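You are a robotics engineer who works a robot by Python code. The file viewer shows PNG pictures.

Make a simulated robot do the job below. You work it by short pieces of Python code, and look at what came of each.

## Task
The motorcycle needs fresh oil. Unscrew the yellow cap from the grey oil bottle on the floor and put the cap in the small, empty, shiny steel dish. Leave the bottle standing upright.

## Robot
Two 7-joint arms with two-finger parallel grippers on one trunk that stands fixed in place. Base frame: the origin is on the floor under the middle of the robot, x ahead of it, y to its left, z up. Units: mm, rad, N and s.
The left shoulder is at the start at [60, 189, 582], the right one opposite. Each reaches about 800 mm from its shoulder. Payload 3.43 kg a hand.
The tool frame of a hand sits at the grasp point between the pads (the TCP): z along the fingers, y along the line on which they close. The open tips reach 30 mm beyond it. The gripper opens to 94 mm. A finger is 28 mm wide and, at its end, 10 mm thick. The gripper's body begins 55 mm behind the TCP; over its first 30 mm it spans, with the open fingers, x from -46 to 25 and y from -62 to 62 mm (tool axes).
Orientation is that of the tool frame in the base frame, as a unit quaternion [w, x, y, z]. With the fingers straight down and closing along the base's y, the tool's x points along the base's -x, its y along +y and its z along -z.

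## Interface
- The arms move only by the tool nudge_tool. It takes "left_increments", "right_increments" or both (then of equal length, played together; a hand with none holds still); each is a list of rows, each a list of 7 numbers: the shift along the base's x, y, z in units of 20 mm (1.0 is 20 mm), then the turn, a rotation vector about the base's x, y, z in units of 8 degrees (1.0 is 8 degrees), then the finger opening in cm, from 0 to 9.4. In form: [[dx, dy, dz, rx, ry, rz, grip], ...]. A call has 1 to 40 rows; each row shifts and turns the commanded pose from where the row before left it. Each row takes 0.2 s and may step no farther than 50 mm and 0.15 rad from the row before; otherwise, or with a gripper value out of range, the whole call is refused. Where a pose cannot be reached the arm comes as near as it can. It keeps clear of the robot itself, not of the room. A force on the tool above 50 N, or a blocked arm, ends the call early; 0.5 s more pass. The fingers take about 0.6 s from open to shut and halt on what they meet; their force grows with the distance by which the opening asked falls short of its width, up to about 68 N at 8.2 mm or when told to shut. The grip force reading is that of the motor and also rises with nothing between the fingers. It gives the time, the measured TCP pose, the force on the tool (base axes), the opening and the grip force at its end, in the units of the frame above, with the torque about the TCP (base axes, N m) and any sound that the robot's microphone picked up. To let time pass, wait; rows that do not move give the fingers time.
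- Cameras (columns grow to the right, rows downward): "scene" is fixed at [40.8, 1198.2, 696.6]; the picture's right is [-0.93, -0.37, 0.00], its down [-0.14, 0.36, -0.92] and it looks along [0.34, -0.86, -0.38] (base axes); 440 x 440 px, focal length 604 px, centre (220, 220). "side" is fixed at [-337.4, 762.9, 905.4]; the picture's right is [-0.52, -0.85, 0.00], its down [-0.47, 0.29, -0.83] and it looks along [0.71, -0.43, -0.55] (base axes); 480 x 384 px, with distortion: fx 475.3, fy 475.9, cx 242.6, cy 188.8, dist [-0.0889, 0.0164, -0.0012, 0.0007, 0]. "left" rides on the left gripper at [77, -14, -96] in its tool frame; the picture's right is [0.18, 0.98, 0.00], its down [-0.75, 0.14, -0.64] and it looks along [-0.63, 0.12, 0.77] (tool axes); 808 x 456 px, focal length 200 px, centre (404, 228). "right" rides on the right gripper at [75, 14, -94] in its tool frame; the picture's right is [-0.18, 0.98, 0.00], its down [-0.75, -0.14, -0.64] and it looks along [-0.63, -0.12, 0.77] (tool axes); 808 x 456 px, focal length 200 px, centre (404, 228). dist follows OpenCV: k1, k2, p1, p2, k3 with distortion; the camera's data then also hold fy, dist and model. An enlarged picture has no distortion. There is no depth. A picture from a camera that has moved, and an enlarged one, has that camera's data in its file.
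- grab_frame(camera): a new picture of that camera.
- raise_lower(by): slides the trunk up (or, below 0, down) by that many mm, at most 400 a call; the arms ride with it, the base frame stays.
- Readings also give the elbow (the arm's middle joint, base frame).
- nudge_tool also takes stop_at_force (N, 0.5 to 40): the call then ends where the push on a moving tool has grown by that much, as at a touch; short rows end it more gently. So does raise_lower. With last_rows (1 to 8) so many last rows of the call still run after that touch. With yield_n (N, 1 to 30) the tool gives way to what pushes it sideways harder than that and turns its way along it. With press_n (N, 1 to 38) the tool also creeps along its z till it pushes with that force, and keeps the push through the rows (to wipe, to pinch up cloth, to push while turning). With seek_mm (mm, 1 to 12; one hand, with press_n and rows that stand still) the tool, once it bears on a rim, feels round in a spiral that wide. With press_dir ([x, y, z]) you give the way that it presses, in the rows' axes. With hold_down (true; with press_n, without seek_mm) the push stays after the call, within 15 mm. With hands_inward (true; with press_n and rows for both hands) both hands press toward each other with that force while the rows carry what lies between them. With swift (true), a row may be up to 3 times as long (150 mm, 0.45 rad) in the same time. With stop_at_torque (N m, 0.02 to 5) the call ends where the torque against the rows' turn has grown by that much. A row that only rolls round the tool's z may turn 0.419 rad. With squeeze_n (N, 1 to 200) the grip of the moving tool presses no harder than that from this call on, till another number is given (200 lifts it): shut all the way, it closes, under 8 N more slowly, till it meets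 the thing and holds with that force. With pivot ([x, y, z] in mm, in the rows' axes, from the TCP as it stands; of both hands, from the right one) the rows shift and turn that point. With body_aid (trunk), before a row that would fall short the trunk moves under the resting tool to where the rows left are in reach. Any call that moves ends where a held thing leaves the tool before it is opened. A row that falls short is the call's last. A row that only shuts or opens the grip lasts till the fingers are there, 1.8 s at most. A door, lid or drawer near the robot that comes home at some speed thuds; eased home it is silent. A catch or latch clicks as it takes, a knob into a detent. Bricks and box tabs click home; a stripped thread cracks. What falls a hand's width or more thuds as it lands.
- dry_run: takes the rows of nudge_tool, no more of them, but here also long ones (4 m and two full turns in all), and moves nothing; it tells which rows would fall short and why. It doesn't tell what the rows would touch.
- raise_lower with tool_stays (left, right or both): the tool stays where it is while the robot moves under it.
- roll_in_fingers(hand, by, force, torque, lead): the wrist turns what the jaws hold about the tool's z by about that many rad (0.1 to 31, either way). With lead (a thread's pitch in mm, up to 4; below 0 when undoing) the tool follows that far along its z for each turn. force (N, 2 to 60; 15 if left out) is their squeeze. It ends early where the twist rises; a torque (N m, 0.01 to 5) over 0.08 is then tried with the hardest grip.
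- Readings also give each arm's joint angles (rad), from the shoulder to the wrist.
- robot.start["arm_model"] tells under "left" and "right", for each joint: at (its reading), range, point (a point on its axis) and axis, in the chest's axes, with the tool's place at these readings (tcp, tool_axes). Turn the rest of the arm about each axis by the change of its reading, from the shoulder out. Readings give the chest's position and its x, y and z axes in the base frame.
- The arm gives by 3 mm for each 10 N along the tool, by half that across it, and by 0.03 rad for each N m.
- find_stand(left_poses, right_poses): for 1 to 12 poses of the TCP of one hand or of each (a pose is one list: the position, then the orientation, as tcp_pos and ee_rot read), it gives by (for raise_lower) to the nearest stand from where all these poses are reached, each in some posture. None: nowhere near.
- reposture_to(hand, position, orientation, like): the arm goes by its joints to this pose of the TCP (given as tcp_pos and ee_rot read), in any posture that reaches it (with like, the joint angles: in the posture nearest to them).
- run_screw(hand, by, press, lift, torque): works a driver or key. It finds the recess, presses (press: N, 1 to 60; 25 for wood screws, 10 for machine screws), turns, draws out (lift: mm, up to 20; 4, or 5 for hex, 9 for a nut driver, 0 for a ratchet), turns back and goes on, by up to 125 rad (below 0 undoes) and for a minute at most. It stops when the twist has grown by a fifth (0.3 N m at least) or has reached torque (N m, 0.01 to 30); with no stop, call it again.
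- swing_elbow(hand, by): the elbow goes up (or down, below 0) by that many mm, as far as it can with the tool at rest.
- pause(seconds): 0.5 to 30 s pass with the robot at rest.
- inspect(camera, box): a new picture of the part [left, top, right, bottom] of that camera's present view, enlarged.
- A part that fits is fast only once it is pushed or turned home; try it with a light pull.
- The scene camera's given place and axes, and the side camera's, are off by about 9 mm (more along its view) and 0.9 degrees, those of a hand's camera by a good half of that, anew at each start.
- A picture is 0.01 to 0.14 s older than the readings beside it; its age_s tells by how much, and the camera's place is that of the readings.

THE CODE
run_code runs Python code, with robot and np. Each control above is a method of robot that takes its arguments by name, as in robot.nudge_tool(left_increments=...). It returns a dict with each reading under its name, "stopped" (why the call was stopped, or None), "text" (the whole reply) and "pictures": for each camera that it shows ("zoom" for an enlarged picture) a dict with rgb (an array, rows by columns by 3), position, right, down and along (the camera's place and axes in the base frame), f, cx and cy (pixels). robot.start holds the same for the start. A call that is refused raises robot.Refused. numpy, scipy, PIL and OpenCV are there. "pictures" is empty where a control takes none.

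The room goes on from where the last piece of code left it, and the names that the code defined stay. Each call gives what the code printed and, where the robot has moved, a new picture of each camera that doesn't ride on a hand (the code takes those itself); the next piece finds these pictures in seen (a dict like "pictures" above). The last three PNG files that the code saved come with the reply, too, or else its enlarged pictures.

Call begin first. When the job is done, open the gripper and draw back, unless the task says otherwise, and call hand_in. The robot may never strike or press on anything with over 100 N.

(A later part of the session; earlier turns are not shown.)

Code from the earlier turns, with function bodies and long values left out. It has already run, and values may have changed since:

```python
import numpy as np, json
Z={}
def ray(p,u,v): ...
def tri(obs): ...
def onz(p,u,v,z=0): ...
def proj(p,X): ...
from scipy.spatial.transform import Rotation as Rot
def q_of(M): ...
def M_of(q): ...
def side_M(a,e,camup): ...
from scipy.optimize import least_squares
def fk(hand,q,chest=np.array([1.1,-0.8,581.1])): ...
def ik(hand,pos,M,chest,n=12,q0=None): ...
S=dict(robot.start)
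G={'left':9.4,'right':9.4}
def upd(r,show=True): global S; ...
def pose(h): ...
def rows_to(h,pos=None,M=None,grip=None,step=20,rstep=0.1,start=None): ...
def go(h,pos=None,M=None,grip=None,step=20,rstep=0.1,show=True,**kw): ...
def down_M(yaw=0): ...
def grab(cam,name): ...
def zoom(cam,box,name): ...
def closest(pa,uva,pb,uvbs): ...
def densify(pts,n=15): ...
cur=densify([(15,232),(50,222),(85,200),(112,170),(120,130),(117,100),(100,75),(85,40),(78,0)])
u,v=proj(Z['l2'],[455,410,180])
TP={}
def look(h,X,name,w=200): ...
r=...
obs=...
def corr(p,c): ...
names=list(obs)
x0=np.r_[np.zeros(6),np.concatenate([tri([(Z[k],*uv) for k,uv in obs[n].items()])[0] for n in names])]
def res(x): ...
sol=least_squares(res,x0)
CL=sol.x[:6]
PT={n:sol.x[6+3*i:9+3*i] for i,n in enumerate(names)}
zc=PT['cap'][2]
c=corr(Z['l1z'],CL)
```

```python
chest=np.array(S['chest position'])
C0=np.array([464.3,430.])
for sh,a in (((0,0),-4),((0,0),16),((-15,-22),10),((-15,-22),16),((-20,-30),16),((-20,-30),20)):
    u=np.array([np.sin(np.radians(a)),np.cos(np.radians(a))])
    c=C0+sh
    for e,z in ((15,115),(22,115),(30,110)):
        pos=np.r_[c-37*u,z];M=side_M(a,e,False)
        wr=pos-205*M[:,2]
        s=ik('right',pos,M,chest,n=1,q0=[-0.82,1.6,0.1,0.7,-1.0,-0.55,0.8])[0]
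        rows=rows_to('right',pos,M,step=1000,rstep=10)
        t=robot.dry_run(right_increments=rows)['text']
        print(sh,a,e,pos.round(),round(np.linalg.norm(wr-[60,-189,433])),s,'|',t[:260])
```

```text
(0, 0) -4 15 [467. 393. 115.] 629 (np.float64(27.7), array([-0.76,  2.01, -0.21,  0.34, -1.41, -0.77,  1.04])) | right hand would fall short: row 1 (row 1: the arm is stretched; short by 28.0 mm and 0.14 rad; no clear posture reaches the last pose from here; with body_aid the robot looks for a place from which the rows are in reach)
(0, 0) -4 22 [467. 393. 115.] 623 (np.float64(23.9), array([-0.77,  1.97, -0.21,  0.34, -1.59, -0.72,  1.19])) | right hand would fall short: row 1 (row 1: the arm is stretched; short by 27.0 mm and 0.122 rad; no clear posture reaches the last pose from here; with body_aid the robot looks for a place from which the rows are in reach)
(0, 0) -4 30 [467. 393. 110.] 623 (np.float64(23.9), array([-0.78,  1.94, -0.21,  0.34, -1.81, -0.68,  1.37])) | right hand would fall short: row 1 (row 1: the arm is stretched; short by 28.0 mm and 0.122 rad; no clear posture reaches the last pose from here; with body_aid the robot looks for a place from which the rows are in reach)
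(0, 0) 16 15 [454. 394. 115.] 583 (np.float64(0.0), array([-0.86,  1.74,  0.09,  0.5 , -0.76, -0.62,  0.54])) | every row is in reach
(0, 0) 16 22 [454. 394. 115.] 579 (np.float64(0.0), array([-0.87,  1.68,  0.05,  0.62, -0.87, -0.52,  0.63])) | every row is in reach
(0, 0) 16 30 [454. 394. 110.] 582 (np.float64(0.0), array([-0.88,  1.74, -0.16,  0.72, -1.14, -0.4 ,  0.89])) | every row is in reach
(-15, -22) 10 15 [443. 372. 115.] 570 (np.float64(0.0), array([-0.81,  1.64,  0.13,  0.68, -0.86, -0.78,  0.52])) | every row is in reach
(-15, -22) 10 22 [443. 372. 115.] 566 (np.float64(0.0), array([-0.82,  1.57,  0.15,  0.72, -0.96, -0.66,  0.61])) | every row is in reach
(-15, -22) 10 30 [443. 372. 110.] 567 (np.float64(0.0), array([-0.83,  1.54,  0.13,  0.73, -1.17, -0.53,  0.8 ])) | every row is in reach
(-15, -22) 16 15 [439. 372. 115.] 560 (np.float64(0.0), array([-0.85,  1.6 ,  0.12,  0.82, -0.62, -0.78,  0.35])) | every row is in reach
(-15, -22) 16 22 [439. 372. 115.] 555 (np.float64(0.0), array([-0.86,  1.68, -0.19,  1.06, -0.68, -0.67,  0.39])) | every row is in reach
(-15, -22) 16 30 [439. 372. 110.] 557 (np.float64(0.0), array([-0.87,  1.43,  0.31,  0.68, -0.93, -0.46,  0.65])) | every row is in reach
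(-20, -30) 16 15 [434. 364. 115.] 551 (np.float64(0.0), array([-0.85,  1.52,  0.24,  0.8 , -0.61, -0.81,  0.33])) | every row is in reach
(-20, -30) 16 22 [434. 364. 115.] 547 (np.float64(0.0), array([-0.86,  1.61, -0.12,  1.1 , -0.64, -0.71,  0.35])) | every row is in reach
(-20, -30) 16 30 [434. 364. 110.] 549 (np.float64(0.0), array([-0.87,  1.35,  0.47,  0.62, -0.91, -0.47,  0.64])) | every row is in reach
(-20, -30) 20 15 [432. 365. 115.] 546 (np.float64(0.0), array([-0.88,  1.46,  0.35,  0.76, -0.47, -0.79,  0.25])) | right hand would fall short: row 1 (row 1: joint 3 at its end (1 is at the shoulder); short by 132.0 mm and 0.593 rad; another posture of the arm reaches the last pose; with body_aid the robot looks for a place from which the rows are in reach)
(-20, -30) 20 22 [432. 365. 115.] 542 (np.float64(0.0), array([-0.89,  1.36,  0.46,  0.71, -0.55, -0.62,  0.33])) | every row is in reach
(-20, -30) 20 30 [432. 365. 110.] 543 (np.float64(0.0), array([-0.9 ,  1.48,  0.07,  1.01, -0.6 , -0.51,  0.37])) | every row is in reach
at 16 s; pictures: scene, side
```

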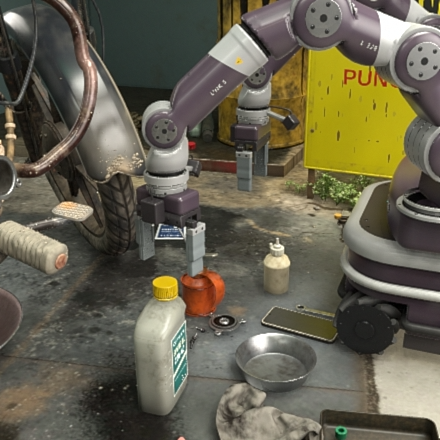

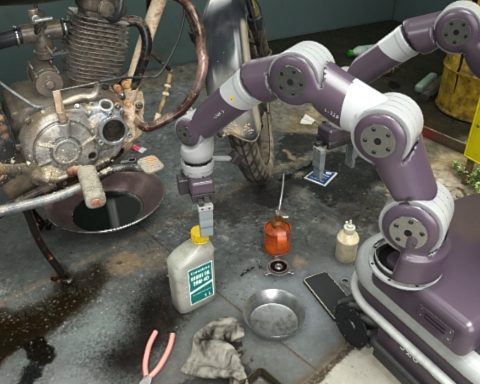

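```python
go('left',[466.4,403.5,262],down_M(4.2),grip=7.0,rstep=0.14)
r=go('left',[466.4,403.5,223],down_M(4.2),step=8,stop_at_force=6)
r=go('left',[466.4,403.5,223],down_M(4.2),step=8)
look('left',[466,404,200],'b0',300)
zoom('scene',[115,215,235,335],'bs')
zoom('side',[150,190,250,270],'bd')
```

```text
stopped: None
left [467.5, 404.5, 261.9] [0.003, -0.032, 0.999, -0.002] F [-0.1, -0.4, 0.1] T [0.0, 0.01, 0.01] open 69.9 0.1 q [0.489, 0.536, 0.483, 1.285, 0.009, 0.831, -0.428]
right [439.3, 29.6, 300.5] [-0.001, 0.0, 1.0, -0.002] F [0.2, -0.5, 0.0] T [0.01, 0.03, 0.01] open 94.0 0.1 q [-0.522, 0.586, 0.106, 1.625, 0.0, 0.824, 0.52]
stopped: None
left [464.7, 404.0, 221.0] [0.001, -0.039, 0.999, 0.001] F [-0.4, 0.6, 0.0] T [0.06, 0.01, 0.02] open 69.9 0.1 q [0.487, 0.599, 0.518, 1.272, -0.002, 0.749, -0.408]
right [439.2, 29.6, 300.5] [-0.001, 0.0, 1.0, -0.002] F [-0.7, -0.7, -0.1] T [0.0, -0.03, 0.03] open 94.0 0.1 q [-0.522, 0.586, 0.106, 1.625, 0.0, 0.824, 0.52]
stopped: None
left [466.8, 403.2, 223.8] [0.001, -0.039, 0.999, 0.001] F [0.3, 0.0, 0.4] T [-0.01, 0.05, 0.05] open 69.9 0.1 q [0.485, 0.6, 0.515, 1.267, -0.002, 0.756, -0.405]
right [439.2, 29.6, 300.5] [-0.001, 0.0, 1.0, -0.002] F [0.5, -0.1, 1.5] T [-0.01, -0.01, 0.02] open 94.0 0.1 q [-0.522, 0.586, 0.106, 1.625, 0.0, 0.824, 0.52]
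at 21 s; pictures: scene, side, b0.png, bs.png, bd.png
```

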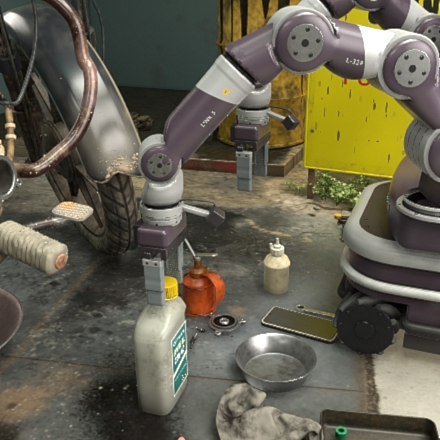

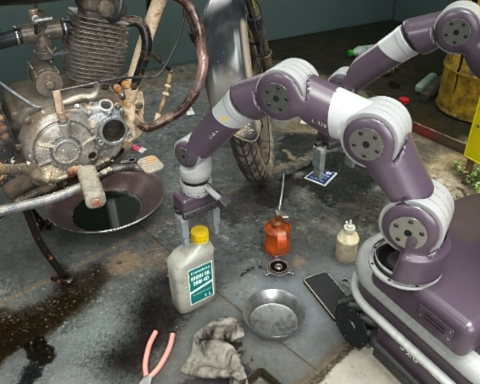

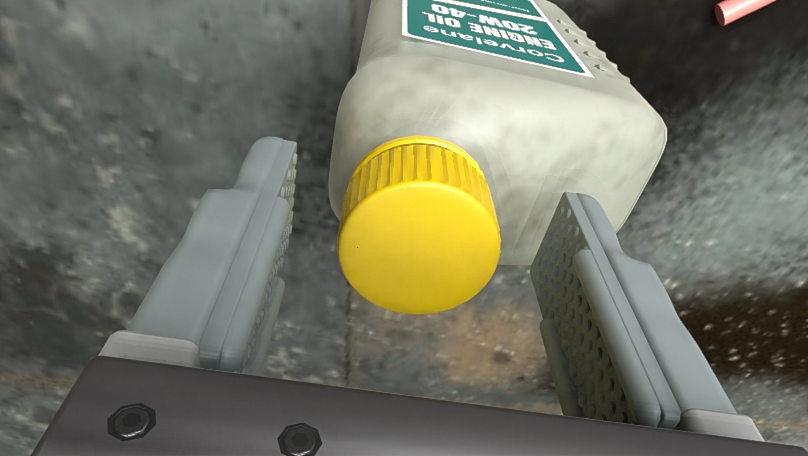

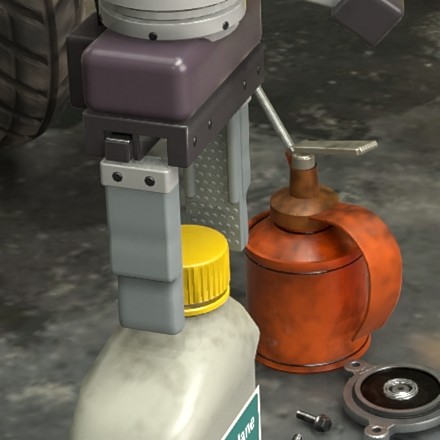

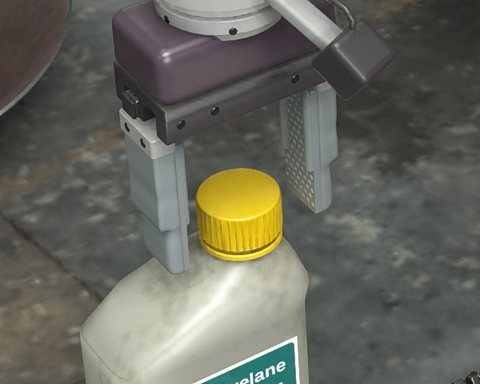

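```python
print(onz(corr(Z['b0'],CL),419.5,246,209.6))
G['left']=0
r=upd(robot.nudge_tool(left_increments=[[0,0,0,0,0,0,0]]*2,squeeze_n=55));print(r['text'])
zoom('scene',[115,215,235,335],'bs')
p,M=pose('left')
r=go('left',p+[0,0,14],step=3)
r=upd(robot.pause(seconds=0.6))
look('left',[466,404,200],'b1',300)
zoom('scene',[90,240,270,430],'bs2')
```

```text
[465.7 402.4 209.6]
stopped: None
left [466.8, 403.3, 223.3] [-0.002, -0.039, 0.999, -0.001] F [0.1, -1.1, -0.7] T [0.01, -0.04, 0.02] open 39.9 51.3 q [0.485, 0.604, 0.513, 1.264, 0.0, 0.761, -0.407]
right [439.2, 29.7, 300.5] [-0.001, 0.0, 1.0, -0.002] F [0.2, -0.3, 0.0] T [0.02, -0.01, 0.0] open 94.0 0.2 q [-0.522, 0.586, 0.106, 1.627, 0.0, 0.824, 0.52]
time_s: 22.4
left_tcp_pos: [466.8, 403.3, 223.3]
left_ee_rot: [-0.002, -0.039, 0.999, -0.001]
left_ft_force: [0.1, -1.1, -0.7]
left_mean force: [-0.32, -0.65, 0.09]
left_wrist_torque: [0.01, -0.04, 0.02]
left_opening: 39.9
left_finger_force: 51.3
left_joint angles: [0.485, 0.604, 0.513, 1.264, 0.0, 0.761, -0.407]
left_elbow: [278.1, 305.4, 602.5]
right_tcp_pos: [439.2, 29.7, 300.5]
right_ee_rot: [-0.001, 0.0, 1.0, -0.002]
right_ft_force: [0.2, -0.3, 0.0]
right_mean force: [0.14, -0.06, 0.17]
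right_wrist_torque: [0.02, -0.01, 0.0]
right_opening: 94.0
right_finger_force: 0.2
right_joint angles: [-0.522, 0.586, 0.106, 1.627, 0.0, 0.824, 0.52]
right_elbow: [246.5, -79.7, 663.7]
left joints allow a turn about the tool's z of: [2.443, -3.316]
trunk travel left (down, up): [-4.0, 986.0]
chest position: [1.0, 0.4, 432.7]
chest axes: [[1.0, 0.0, -0.002], [0.0, 1.0, -0.0014], [0.002, 0.0014, 1.0]]
stopped: None
left [466.5, 403.4, 238.6] [-0.003, -0.04, 0.999, -0.004] F [0.3, 0.0, -8.9] T [-0.24, 0.0, 0.01] open 39.9 51.0 q [0.487, 0.581, 0.497, 1.269, 0.007, 0.801, -0.415]
right [439.3, 29.7, 300.4] [-0.001, 0.0, 1.0, -0.002] F [0.0, -0.1, -0.6] T [0.0, 0.01, 0.05] open 94.0 0.1 q [-0.522, 0.585, 0.106, 1.627, 0.0, 0.824, 0.52]
stopped: None
left [466.6, 403.0, 238.5] [-0.003, -0.04, 0.999, 0.002] F [0.0, 0.3, -8.4] T [-0.25, 0.0, -0.01] open 39.9 51.0 q [0.482, 0.578, 0.499, 1.272, -0.005, 0.792, -0.4]
right [439.3, 29.7, 300.4] [-0.001, 0.0, 1.0, -0.002] F [0.6, 1.0, 0.6] T [0.02, 0.02, 0.01] open 94.0 0.1 q [-0.522, 0.585, 0.106, 1.627, 0.0, 0.824, 0.52]
at 24 s; pictures: scene, side, bs.png, b1.png, bs2.png
```

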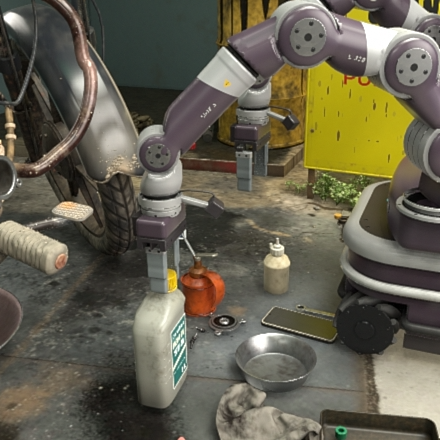

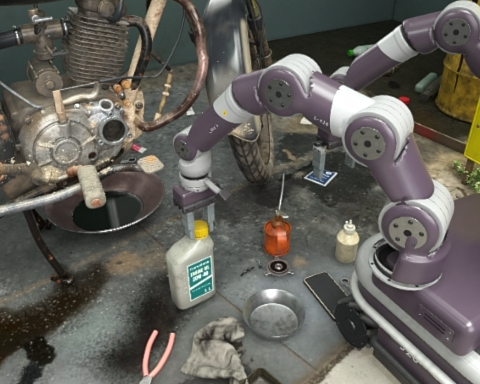

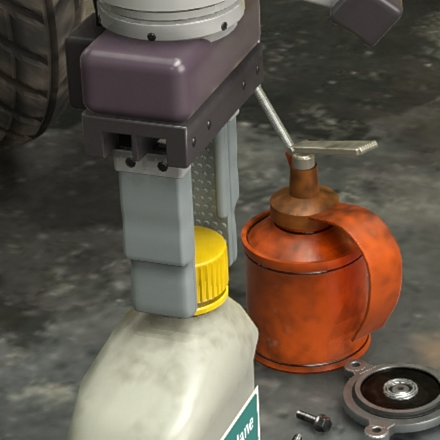

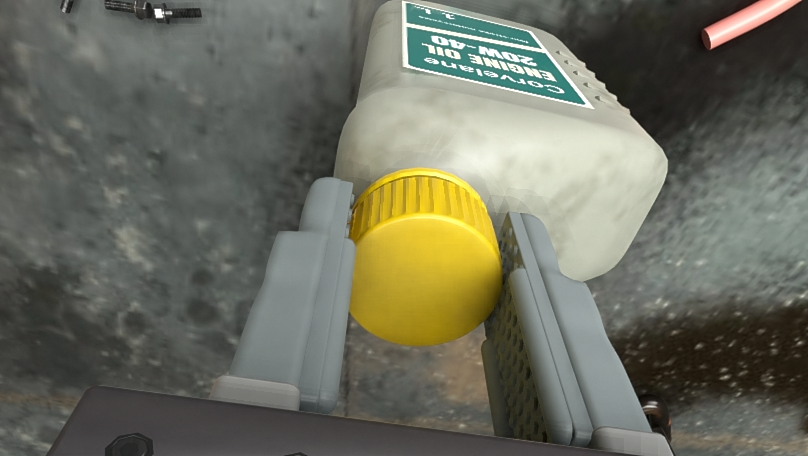

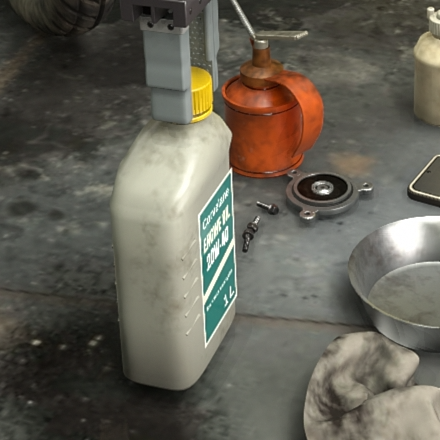

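```python
r=go('left',[445.3,386.4,238],down_M(-15),step=4,rstep=0.04)
r=go('left',[445.3,386.4,226],down_M(-15),step=2)
r=go('left',[445.3,386.4,222],down_M(-15),step=1,stop_at_force=9)
r=upd(robot.pause(seconds=0.6))
zoom('scene',[90,240,270,430],'bs2')
```

```text
stopped: None
left [445.4, 384.9, 237.4] [-0.002, 0.134, 0.991, -0.004] F [-0.2, 1.1, -8.4] T [-0.24, 0.16, 0.0] open 39.9 51.2 q [0.475, 0.485, 0.552, 1.382, 0.007, 0.73, -0.747]
right [439.3, 29.7, 300.3] [-0.001, 0.0, 1.0, -0.002] F [-0.6, -0.9, -0.6] T [0.03, 0.03, 0.02] open 94.0 0.1 q [-0.522, 0.585, 0.106, 1.627, 0.0, 0.824, 0.52]
stopped: None
left [445.7, 387.9, 226.2] [0.003, 0.13, 0.992, 0.004] F [-0.7, -0.9, -8.6] T [-0.21, 0.06, 0.03] open 39.9 50.5 q [0.475, 0.496, 0.569, 1.386, -0.003, 0.679, -0.731]
right [439.3, 29.7, 300.3] [-0.001, 0.0, 1.0, -0.002] F [0.3, 0.6, 0.4] T [0.02, 0.0, 0.0] open 94.0 0.0 q [-0.522, 0.585, 0.106, 1.627, 0.0, 0.824, 0.52]
stopped: None
left [446.0, 386.7, 223.0] [0.0, 0.129, 0.992, 0.0] F [0.7, -1.4, -6.0] T [-0.16, -0.05, -0.05] open 39.9 50.9 q [0.473, 0.508, 0.565, 1.377, 0.0, 0.688, -0.733]
right [439.3, 29.6, 300.3] [-0.001, 0.0, 1.0, -0.002] F [-0.1, 0.9, 0.6] T [0.01, 0.03, 0.02] open 94.0 0.0 q [-0.522, 0.585, 0.106, 1.627, 0.0, 0.822, 0.52]
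stopped: None
left [445.9, 386.7, 223.0] [0.0, 0.129, 0.992, 0.0] F [0.0, 0.1, -5.4] T [-0.13, -0.09, -0.01] open 39.9 50.6 q [0.473, 0.508, 0.565, 1.377, 0.0, 0.688, -0.735]
right [439.3, 29.6, 300.3] [-0.001, 0.0, 1.0, -0.002] F [-0.4, 0.2, -0.1] T [0.02, 0.01, 0.01] open 94.0 0.0 q [-0.522, 0.585, 0.106, 1.627, 0.0, 0.824, 0.52]
at 30 s; pictures: scene, side, bs2.png
```

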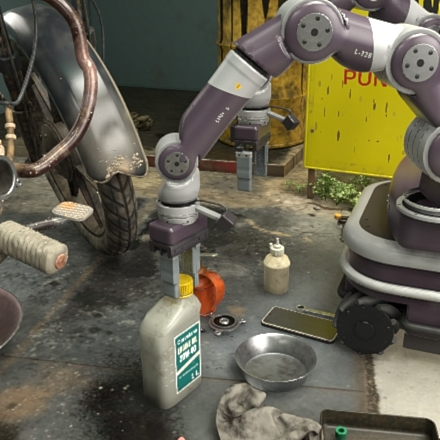

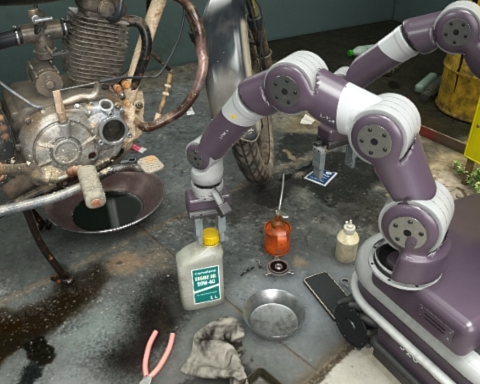

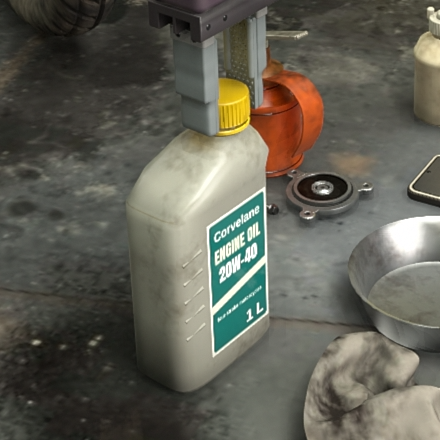

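```python
r=upd(robot.nudge_tool(left_increments=[[0,0,-0.04,0,0,0,0]]*2+[[0,0,0,0,0,0,0]]*3))
G['left']=7.0
r=upd(robot.nudge_tool(left_increments=[[0,0,0,0,0,0,4.6],[0,0,0,0,0,0,7.0]]))
r=go('left',[445.5,386.5,285],down_M(-15),step=12)
look('left',[450,400,170],'c0',260)
c=corr(Z['c0'],CL)
A=15;E=22
U=np.array([np.sin(np.radians(A)),np.cos(np.radians(A)),0])
MR=side_M(A,E,False)
grip_pos=np.array([445.9,386.7,112.])-10*U
pre=grip_pos-75*U+[0,0,15]
high=grip_pos-130*U+[0,0,170]
print(grip_pos,pre,high)
rows=rows_to('right',high,MR,step=30,rstep=0.12)
rows2=rows_to('right',pre,MR,step=25,start=(high,MR))+rows_to('right',grip_pos,MR,step=20,start=(pre,MR))
print(len(rows),len(rows2))
print(robot.dry_run(right_increments=rows+rows2)['text'])
for P in (high,pre,grip_pos):
    s=ik('right',P,MR,chest,n=1,q0=[-0.82,1.2,0.1,1.0,-1.0,-0.55,0.8])[0];print(s, fk('right',s[1],chest)[2].round()[2:])
```

```text
stopped: None
left [446.9, 386.2, 223.5] [0.0, 0.129, 0.992, 0.001] F [0.9, -2.1, 0.8] T [-0.08, -0.06, -0.02] open 39.9 50.6 q [0.471, 0.508, 0.567, 1.379, -0.003, 0.684, -0.728]
right [439.2, 29.6, 300.3] [-0.001, 0.0, 1.0, -0.002] F [0.1, -0.3, -1.0] T [0.02, 0.0, -0.02] open 94.0 0.0 q [-0.522, 0.586, 0.106, 1.625, 0.0, 0.824, 0.522]
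stopped: None
left [446.5, 386.1, 223.7] [0.0, 0.129, 0.992, 0.001] F [-0.2, 0.0, 0.3] T [-0.03, 0.0, -0.01] open 69.8 0.0 q [0.471, 0.506, 0.569, 1.381, -0.003, 0.684, -0.73]
right [439.2, 29.6, 300.3] [-0.001, 0.0, 1.0, -0.002] F [1.1, -0.7, 0.5] T [0.01, 0.02, 0.0] open 94.0 0.1 q [-0.522, 0.586, 0.106, 1.625, 0.0, 0.824, 0.52]
stopped: None
left [445.0, 388.4, 282.7] [-0.001, 0.13, 0.992, -0.005] F [0.4, -0.5, 0.2] T [0.0, 0.0, 0.06] open 69.8 0.0 q [0.482, 0.415, 0.503, 1.396, 0.009, 0.833, -0.749]
right [439.2, 29.6, 300.4] [-0.001, 0.0, 1.0, -0.002] F [-0.1, 0.0, 0.0] T [0.0, 0.03, 0.01] open 94.0 0.1 q [-0.522, 0.586, 0.106, 1.625, 0.0, 0.824, 0.52]
[443.31180955 377.04074174 112.        ] [423.90038117 304.59630477 127.        ] [409.66533369 251.47038432 282.        ]
15 11
every row is in reach
(np.float64(0.0), array([-0.71,  0.73,  0.35,  1.68, -0.74, -0.88,  0.28])) [[ 140. -120.  551.]
 [ 259.  -19.  596.]
 [ 308.   24.  529.]
 [ 360.   68.  358.]
 [ 377.  131.  332.]]
(np.float64(0.0), array([-0.78,  1.25,  0.37,  1.14, -0.66, -0.86,  0.25])) [[167. -83. 483.]
 [279.  27. 441.]
 [325.  72. 374.]
 [374. 121. 203.]
 [391. 183. 177.]]
(np.float64(0.0), array([-0.85,  1.54,  0.22,  0.69, -0.79, -0.61,  0.51])) [[165. -70. 438.]
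 [264.  42. 374.]
 [318. 104. 330.]
 [395. 192. 189.]
 [413. 255. 163.]]
at 35 s; pictures: scene, side, c0.png
```

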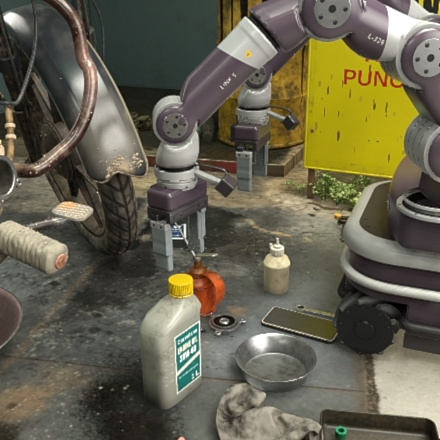

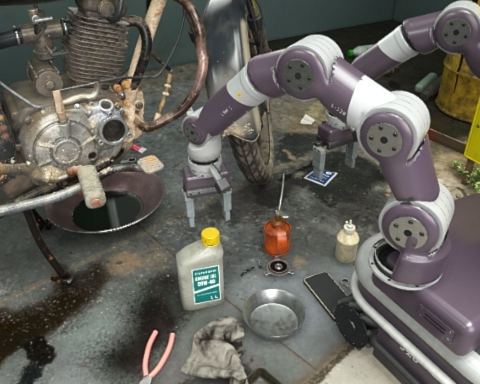

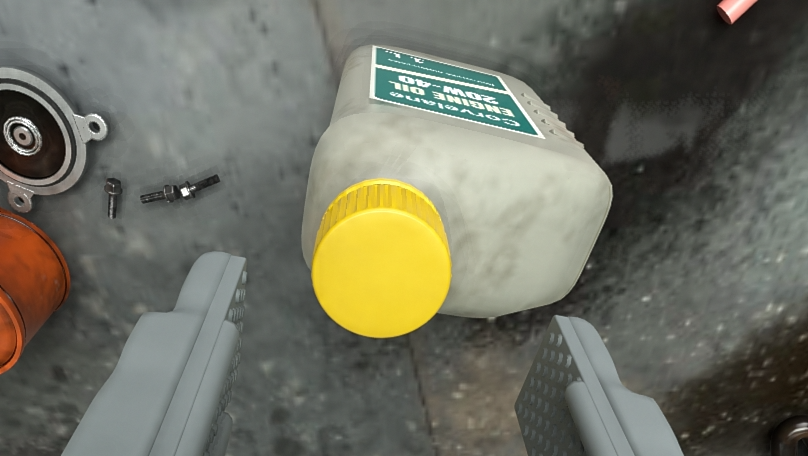

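```python
print('cap',onz(c,381.5,272.5,209.6),'label',onz(c,370,98,134.6),onz(c,545,138,134.6))
high=grip_pos-130*U+[0,0,140]
r=go('right',high,MR,step=22,rstep=0.09)
print(r['text'])
grab('right','r1')
```

```text
cap [447.  386.8 209.6] label [416.2 384.5 134.6] [433.5 447.6 134.6]
stopped: None
left [445.2, 388.3, 282.3] [-0.001, 0.13, 0.992, -0.005] F [0.3, -0.8, -0.2] T [0.01, 0.04, 0.01] open 69.8 0.0 q [0.482, 0.431, 0.476, 1.415, 0.009, 0.827, -0.747]
right [409.1, 252.0, 253.7] [0.443, -0.506, 0.657, 0.34] F [-0.1, -0.6, 0.4] T [0.04, 0.02, 0.01] open 94.0 0.0 q [-0.707, 0.284, 1.555, 0.571, 2.114, 0.663, -2.478]
time_s: 39.0
left_tcp_pos: [445.2, 388.3, 282.3]
left_ee_rot: [-0.001, 0.13, 0.992, -0.005]
left_ft_force: [0.3, -0.8, -0.2]
left_wrist_torque: [0.01, 0.04, 0.01]
left_opening: 69.8
left_finger_force: 0.0
left_joint angles: [0.482, 0.431, 0.476, 1.415, 0.009, 0.827, -0.747]
left_elbow: [248.0, 288.3, 646.0]
right_tcp_pos: [409.1, 252.0, 253.7]
right_ee_rot: [0.443, -0.506, 0.657, 0.34]
right_ft_force: [-0.1, -0.6, 0.4]
right_wrist_torque: [0.04, 0.02, 0.01]
right_opening: 94.0
right_finger_force: 0.0
right_joint angles: [-0.707, 0.284, 1.555, 0.571, 2.114, 0.663, -2.478]
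right_elbow: [204.5, -65.6, 508.9]
right joints allow a turn about the tool's z of: [5.76, -0.524]
trunk travel left (down, up): [-5.0, 985.0]
chest position: [1.3, 0.9, 432.1]
chest axes: [[1.0, 0.0, -0.0015], [0.0, 1.0, -0.0014], [0.0015, 0.0014, 1.0]]
at 39 s; pictures: scene, side, r1.png
```

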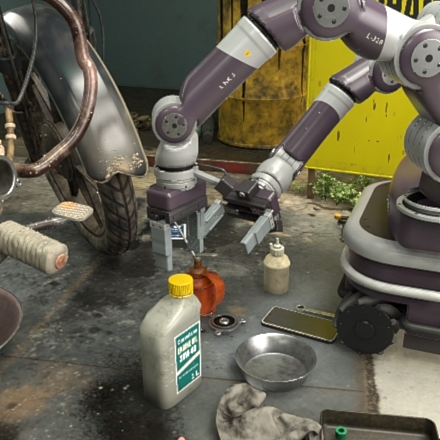

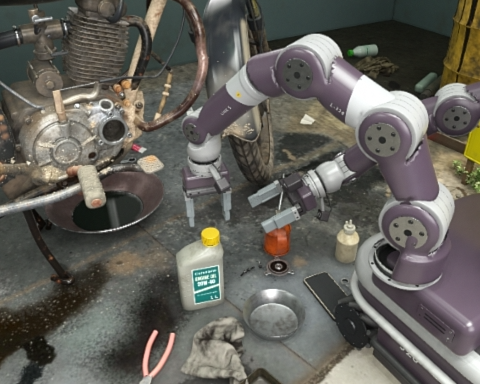

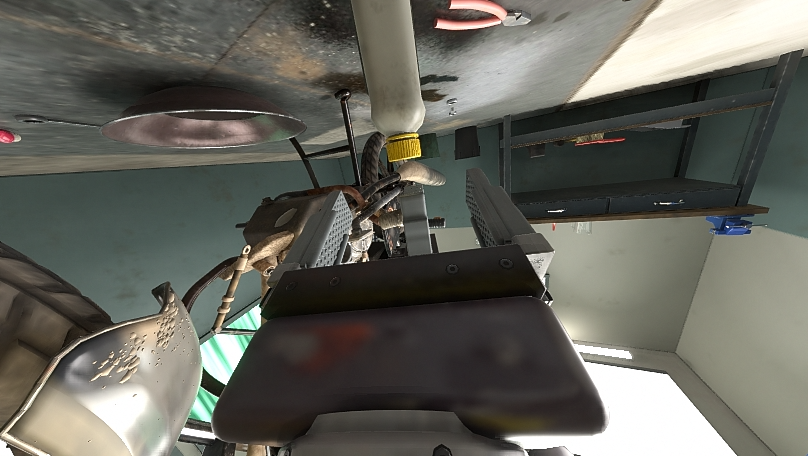

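```python
A=15.3
U=np.array([np.sin(np.radians(A)),np.cos(np.radians(A)),0]);MR=side_M(A,E,False)
CAP=np.array([446.7,386.6,209.6])
grip_pos=np.r_[CAP[:2],112.]-8*U
pre=grip_pos-75*U+[0,0,15]
rows2=rows_to('right',pre,MR,step=20)+rows_to('right',grip_pos,MR,step=10,start=(pre,MR))
print(robot.dry_run(right_increments=rows2)['text'])
q=S['right_joint angles']
for P in (pre,grip_pos):
    s=ik('right',P,MR,chest,n=1,q0=q)[0];print(s, fk('right',s[1],chest)[2].round()[2:])
```

```text
every row is in reach
(np.float64(3.8), array([-0.78,  1.05,  1.05,  0.4 ,  2.27,  0.68, -2.61])) [[158. -92. 512.]
 [243.  -8. 402.]
 [300.  48. 354.]
 [378. 125. 207.]
 [394. 188. 180.]]
(np.float64(0.9), array([-0.85,  1.54,  0.61,  0.05,  2.02,  0.47, -2.24])) [[165. -70. 438.]
 [240.  16. 322.]
 [300.  84. 300.]
 [398. 195. 192.]
 [416. 258. 166.]]
at 39 s; pictures: scene, side
```

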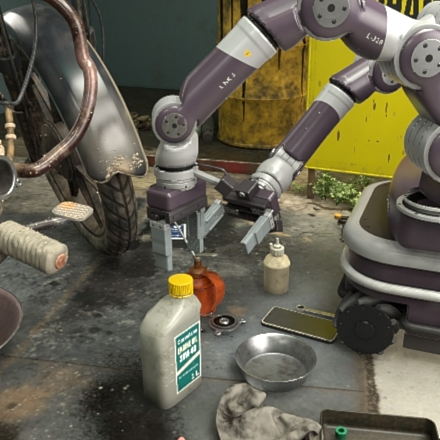

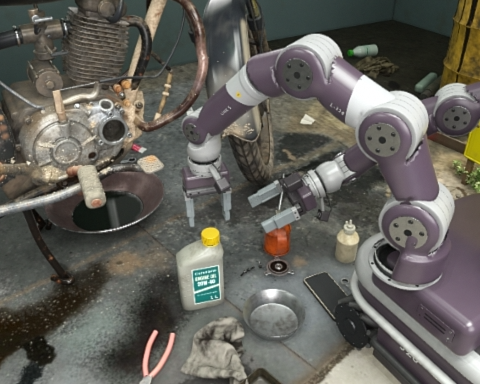

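```python
r=go('right',pre,MR,step=12,stop_at_force=8)
print(r['right_elbow'])
grab('right','r2')
zoom('scene',[120,200,340,420],'s2')
zoom('side',[160,170,380,346],'d2')
```

```text
stopped: None
left [445.2, 388.3, 282.7] [-0.001, 0.13, 0.992, -0.005] F [-0.3, 0.2, -0.4] T [0.0, 0.01, 0.02] open 69.8 0.0 q [0.482, 0.422, 0.482, 1.41, 0.007, 0.834, -0.747]
right [424.6, 307.0, 126.2] [0.444, -0.501, 0.66, 0.342] F [-0.1, 0.0, 0.1] T [-0.02, -0.01, 0.04] open 94.0 0.0 q [-0.782, 1.033, 1.162, 0.264, 2.269, 0.653, -2.588]
[234.1, -17.3, 390.0]
at 45 s; pictures: scene, side, r2.png, s2.png, d2.png
```

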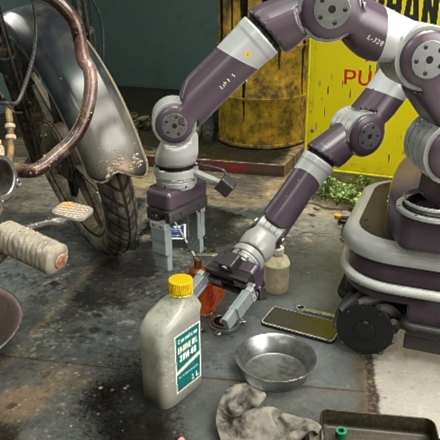

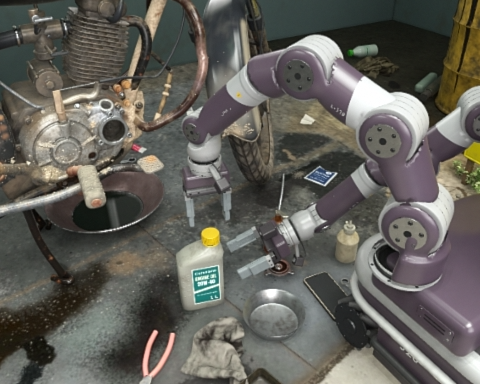

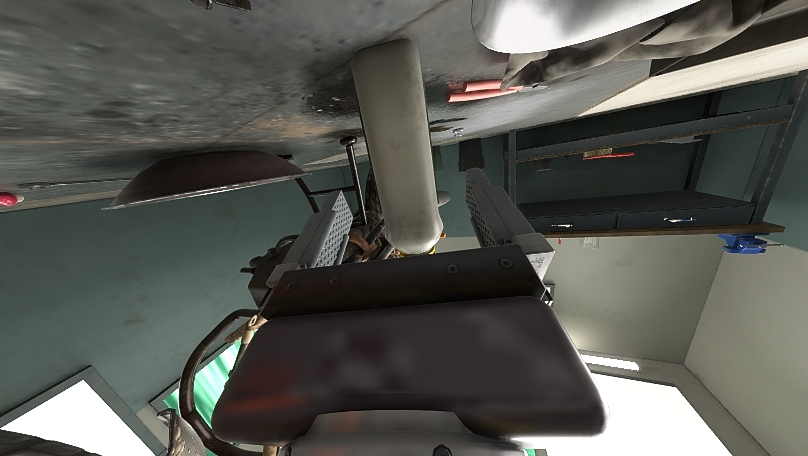

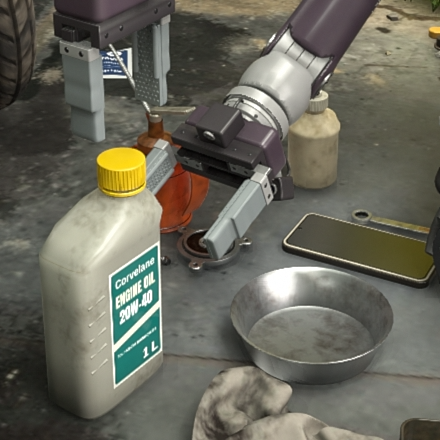

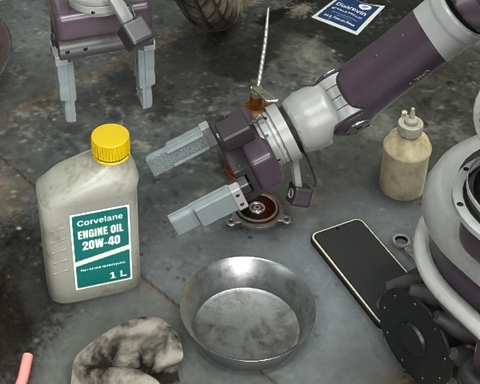

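```python
r=go('right',grip_pos,MR,step=8,stop_at_force=4)
print(r['right_elbow'],grip_pos,q_of(MR))
grab('right','r3')
zoom('scene',[110,220,310,420],'s2')
look('left',[445,370,150],'c1',330)
```

```text
stopped: None
left [445.2, 388.4, 282.7] [-0.001, 0.13, 0.992, -0.005] F [0.4, -0.3, -0.4] T [0.01, 0.02, -0.03] open 69.8 0.1 q [0.482, 0.417, 0.476, 1.41, 0.007, 0.841, -0.747]
right [444.9, 378.5, 112.8] [0.445, -0.504, 0.658, 0.338] F [-0.6, 0.9, -0.3] T [0.01, -0.01, -0.01] open 94.0 0.2 q [-0.852, 1.443, 0.586, 0.276, 2.182, 0.517, -2.433]
[246.5, 25.6, 344.8] [444.5890156  378.88354065 112.        ] [np.float64(0.44452724106843716), np.float64(-0.5029624635866836), np.float64(0.6590387370487185), np.float64(0.33925246534126696)]
at 48 s; pictures: scene, side, r3.png, s2.png, c1.png
```

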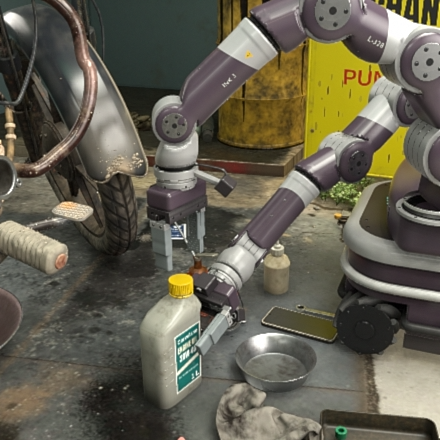

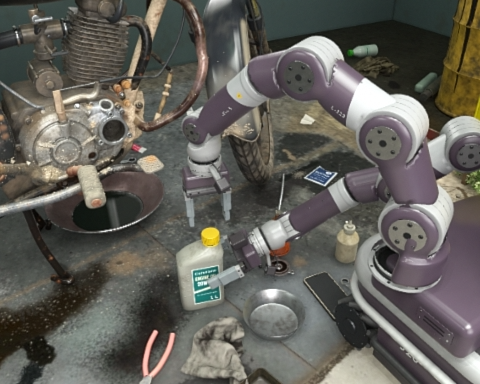

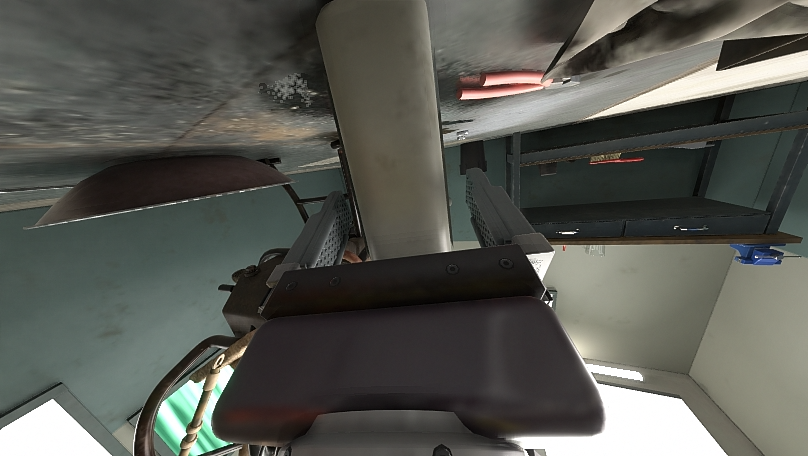

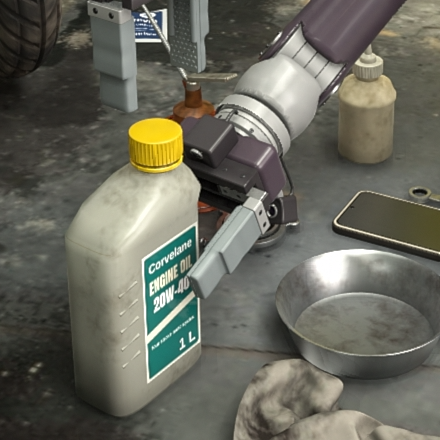

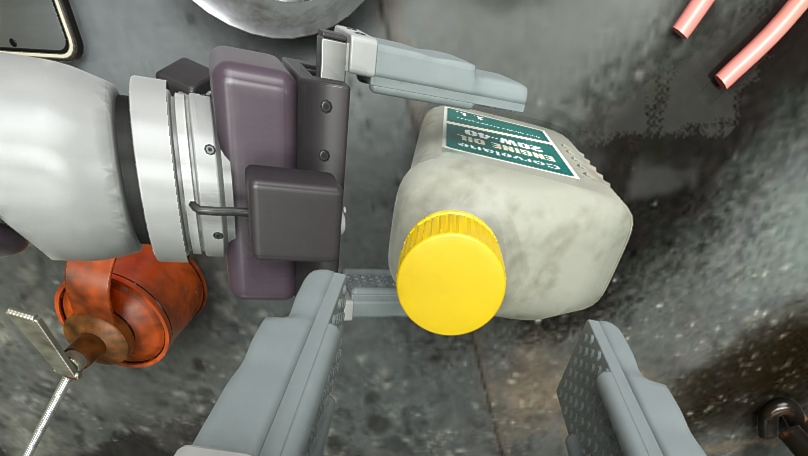

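```python
r=go('right',grip_pos+6*U,MR,step=3,stop_at_force=4)
G['right']=0
r=upd(robot.nudge_tool(right_increments=[[0,0,0,0,0,0,7.2]]*2))
r=upd(robot.nudge_tool(right_increments=[[0,0,0,0,0,0,0]]*2,squeeze_n=20))
r=upd(robot.nudge_tool(right_increments=[[0,0,0,0,0,0,0]]*4,squeeze_n=55))
print(r['right_mean force'])
zoom('scene',[110,220,310,420],'s2')
look('left',[445,370,150],'c2',330)
```

```text
stopped: None
left [445.2, 388.4, 282.6] [-0.001, 0.13, 0.992, -0.005] F [-0.2, -0.9, 0.6] T [0.05, 0.0, -0.01] open 69.8 0.1 q [0.482, 0.417, 0.476, 1.41, 0.007, 0.843, -0.747]
right [448.3, 384.7, 110.3] [0.445, -0.504, 0.658, 0.339] F [-0.5, -0.1, -0.5] T [0.01, -0.05, 0.0] open 94.0 0.1 q [-0.857, 1.506, 0.508, 0.271, 2.159, 0.501, -2.4]
stopped: None
left [445.2, 388.4, 282.6] [-0.001, 0.13, 0.992, -0.005] F [0.2, 0.3, -0.1] T [0.03, 0.01, 0.01] open 69.8 0.0 q [0.482, 0.417, 0.476, 1.41, 0.007, 0.843, -0.747]
right [448.4, 384.9, 110.6] [0.445, -0.502, 0.658, 0.342] F [-0.4, 0.3, 0.1] T [0.01, 0.01, -0.01] open 72.0 0.1 q [-0.857, 1.51, 0.503, 0.269, 2.159, 0.506, -2.396]
stopped: None
left [445.2, 388.3, 282.6] [-0.001, 0.13, 0.992, -0.005] F [-0.2, -1.0, -0.8] T [0.03, 0.0, 0.02] open 69.8 0.1 q [0.482, 0.417, 0.476, 1.41, 0.007, 0.843, -0.747]
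right [447.1, 384.5, 110.6] [0.444, -0.502, 0.659, 0.341] F [-0.9, -0.8, 1.5] T [0.02, -0.05, -0.02] open 63.4 20.1 q [-0.857, 1.506, 0.503, 0.274, 2.155, 0.504, -2.391]
stopped: None
left [445.2, 388.4, 282.7] [-0.001, 0.13, 0.992, -0.005] F [0.0, 0.8, 0.0] T [0.01, -0.05, 0.01] open 69.8 0.1 q [0.482, 0.417, 0.476, 1.41, 0.007, 0.843, -0.747]
right [447.1, 384.5, 110.6] [0.444, -0.502, 0.659, 0.341] F [-1.4, -1.3, 1.8] T [0.02, 0.01, -0.01] open 62.8 51.3 q [-0.857, 1.506, 0.503, 0.274, 2.154, 0.504, -2.391]
[-1.34, -0.9, 1.58]
at 53 s; pictures: scene, side, s2.png, c2.png
```

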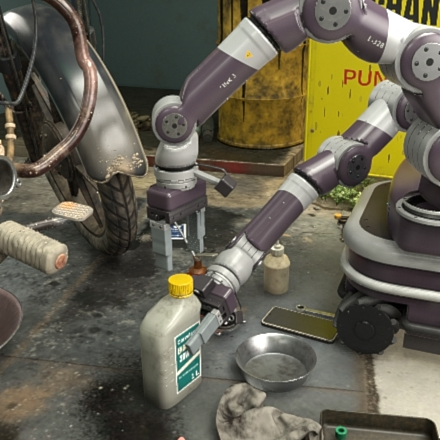

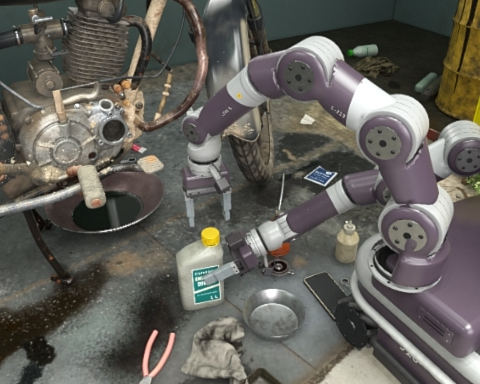

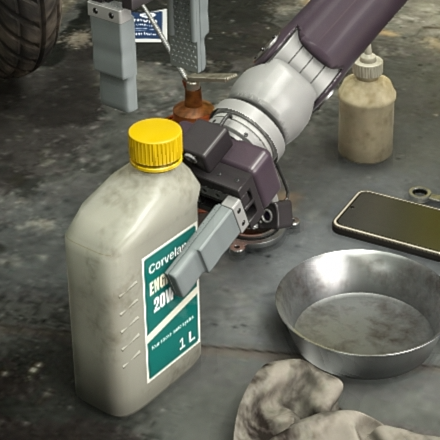

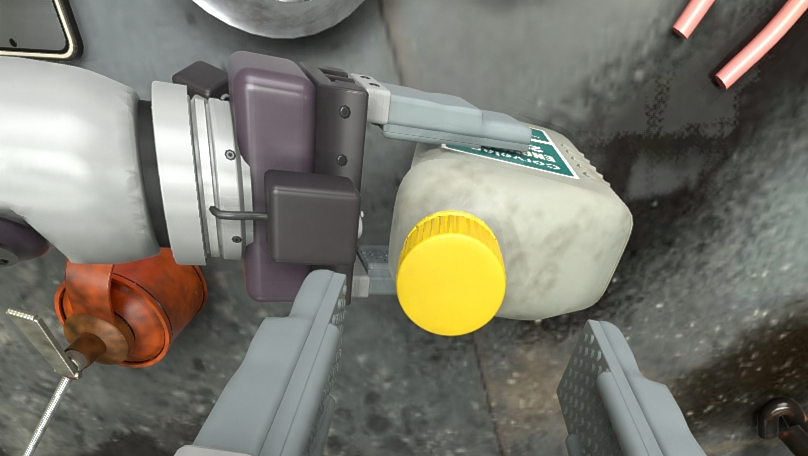

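```python
print(onz(corr(Z['c2'],CL),452,284,209.6))
CAP=np.array([446.5,386.4,209.6])
r=go('left',[CAP[0],CAP[1],262],down_M(-100),grip=6.0,rstep=0.14)
r=go('left',[CAP[0],CAP[1],226],down_M(-100),step=6,stop_at_force=5)
r=go('left',[CAP[0],CAP[1],223.5],down_M(-100),step=1)
r=upd(robot.pause(seconds=0.5))
look('left',CAP,'e0',300)
zoom('scene',[125,230,245,350],'s2')
```

```text
[446.4 386.9 209.6]
stopped: None
left [444.4, 384.4, 260.3] [0.002, 0.767, 0.641, -0.002] F [0.6, 0.1, 0.6] T [0.02, -0.03, 0.01] open 59.9 0.1 q [0.473, 0.442, 0.504, 1.419, 0.005, 0.777, -2.225]
right [447.1, 384.5, 110.6] [0.445, -0.501, 0.659, 0.341] F [-0.9, 0.2, 1.0] T [0.05, -0.05, 0.01] open 62.8 51.8 q [-0.857, 1.506, 0.503, 0.276, 2.154, 0.504, -2.389]
stopped: None
left [447.7, 386.2, 226.2] [-0.001, 0.766, 0.643, 0.003] F [0.0, 0.2, -0.2] T [0.03, -0.02, -0.01] open 59.9 0.0 q [0.469, 0.508, 0.534, 1.395, -0.005, 0.696, -2.211]
right [447.1, 384.5, 110.6] [0.445, -0.501, 0.659, 0.341] F [-1.0, -0.5, 1.3] T [-0.06, 0.0, 0.07] open 62.8 51.5 q [-0.857, 1.504, 0.501, 0.276, 2.152, 0.504, -2.389]
stopped: None
left [447.5, 386.0, 223.5] [0.001, 0.766, 0.643, -0.002] F [-0.5, 0.0, 0.3] T [0.01, -0.02, -0.02] open 59.9 0.0 q [0.473, 0.517, 0.534, 1.389, 0.003, 0.7, -2.22]
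right [447.1, 384.5, 110.6] [0.445, -0.501, 0.659, 0.341] F [-2.5, 0.4, 1.2] T [-0.02, -0.04, 0.0] open 62.8 51.4 q [-0.857, 1.506, 0.501, 0.276, 2.152, 0.504, -2.389]
stopped: None
left [447.5, 385.9, 223.4] [0.0, 0.766, 0.643, -0.001] F [0.0, 0.4, -0.6] T [-0.04, 0.0, -0.01] open 59.9 0.1 q [0.473, 0.517, 0.534, 1.391, 0.002, 0.7, -2.22]
right [447.1, 384.5, 110.6] [0.445, -0.501, 0.659, 0.341] F [-0.6, -0.4, 1.0] T [-0.02, 0.01, -0.01] open 62.8 51.5 q [-0.857, 1.506, 0.501, 0.276, 2.152, 0.504, -2.389]
at 59 s; pictures: scene, side, e0.png, s2.png
```

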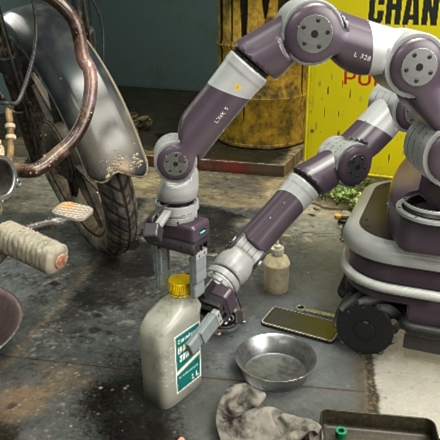

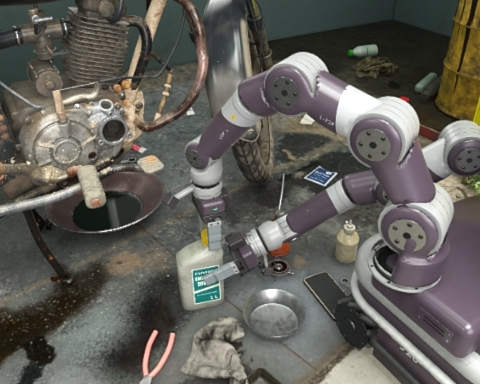

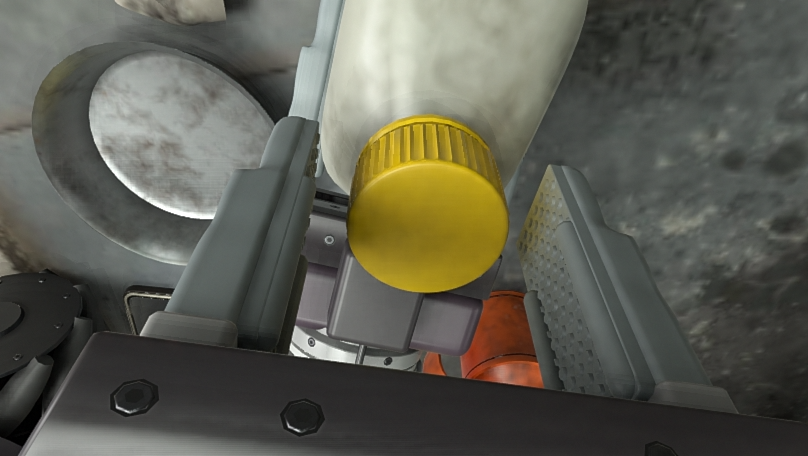

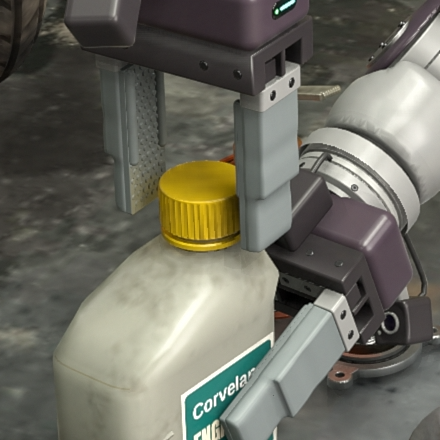

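```python
print(onz(corr(Z['e0'],CL),428,227,209.6))
def yaw_of(h='left'):
    M=pose(h)[1];return np.degrees(np.arctan2(-M[1,0],-M[0,0]))
def brief(r):
    print('stop',r['stopped'],'yaw %.1f'%yaw_of(),r['left_tcp_pos'],'F',r['left_ft_force'],'T',r['left_wrist_torque'],r['left_opening'],'| R',r['right_tcp_pos'],r['right_ft_force'],r['right_wrist_torque'],r['right_opening'],[v for k,v in r.items() if 'sound' in k or 'heard' in k])
G['left']=0
r=upd(robot.nudge_tool(left_increments=[[0,0,0,0,0,0,0]]*3,squeeze_n=200),False);brief(r)
for i in range(6):
    r=upd(robot.nudge_tool(left_increments=[[0,0,0,0,0,0.3,0]]*2),False);brief(r)
    if r['stopped'] or abs(r['left_wrist_torque'][2])>2.2: break
print(r['text'])
look('left',CAP,'e1',300)
zoom('scene',[110,220,310,420],'s2')
```

```text
[447.7 386.9 209.6]
stop None yaw -100.0 [447.7, 386.1, 223.3] F [3.8, 0.4, 1.1] T [0.03, -0.05, -0.02] 39.3 | R [447.0, 384.5, 110.6] [-2.8, -1.4, 1.4] [0.03, -0.01, 0.0] 62.8 []
stop None yaw -97.1 [447.2, 386.1, 223.3] F [0.2, -0.1, 1.0] T [0.0, 0.02, -0.89] 39.3 | R [445.6, 382.9, 110.8] [0.6, 1.6, 0.3] [-0.06, 0.02, 0.81] 62.8 []
stop None yaw -91.9 [446.4, 386.0, 223.2] F [1.7, 2.2, 0.0] T [0.0, 0.0, -0.95] 39.3 | R [445.2, 382.6, 110.8] [-1.0, -1.2, 2.0] [0.0, -0.03, 0.92] 62.8 []
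stop None yaw -87.1 [446.6, 386.0, 223.3] F [0.2, -0.7, 0.4] T [0.04, -0.02, -0.88] 39.3 | R [445.3, 382.4, 110.8] [-1.1, -0.7, 0.3] [-0.02, -0.01, 0.89] 62.7 []
stop None yaw -81.7 [446.5, 386.2, 223.4] F [-0.6, -0.2, -0.2] T [0.03, 0.01, -0.61] 39.3 | R [445.3, 382.7, 110.9] [-1.9, -1.0, 2.4] [0.03, -0.04, 0.67] 62.7 []
stop None yaw -76.6 [446.9, 386.3, 223.5] F [-0.1, 1.7, 0.8] T [0.04, 0.01, -0.44] 39.3 | R [445.8, 382.9, 110.9] [-2.7, -1.5, 2.3] [-0.05, 0.02, 0.39] 62.7 []
stop None yaw -71.3 [446.8, 386.2, 223.5] F [1.9, 3.0, 0.3] T [0.11, -0.02, -0.13] 39.3 | R [445.9, 383.0, 110.9] [-3.0, -1.8, 3.0] [0.06, 0.01, 0.14] 62.7 []
time_s: 64.1
left_tcp_pos: [446.8, 386.2, 223.5]
left_ee_rot: [0.001, 0.583, 0.813, 0.001]
left_ft_force: [1.9, 3.0, 0.3]
left_wrist_torque: [0.11, -0.02, -0.13]
left_opening: 39.3
left_finger_force: 67.7
left_joint angles: [0.473, 0.515, 0.532, 1.391, 0.0, 0.7, -1.719]
left_elbow: [268.2, 294.9, 615.4]
right_tcp_pos: [445.9, 383.0, 110.9]
right_ee_rot: [0.443, -0.503, 0.658, 0.343]
right_ft_force: [-3.0, -1.8, 3.0]
right_wrist_torque: [0.06, 0.01, 0.14]
right_opening: 62.7
right_finger_force: 49.5
right_joint angles: [-0.855, 1.504, 0.501, 0.279, 2.149, 0.513, -2.386]
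right_elbow: [250.0, 25.7, 341.2]
left joints allow a turn about the tool's z of: [1.222, -4.712]
trunk travel left (down, up): [0.0, 990.0]
chest position: [1.6, 0.7, 426.6]
chest axes: [[1.0, 0.0, -0.0018], [0.0, 1.0, -0.002], [0.0018, 0.002, 1.0]]
at 64 s; pictures: scene, side, e1.png, s2.png
```

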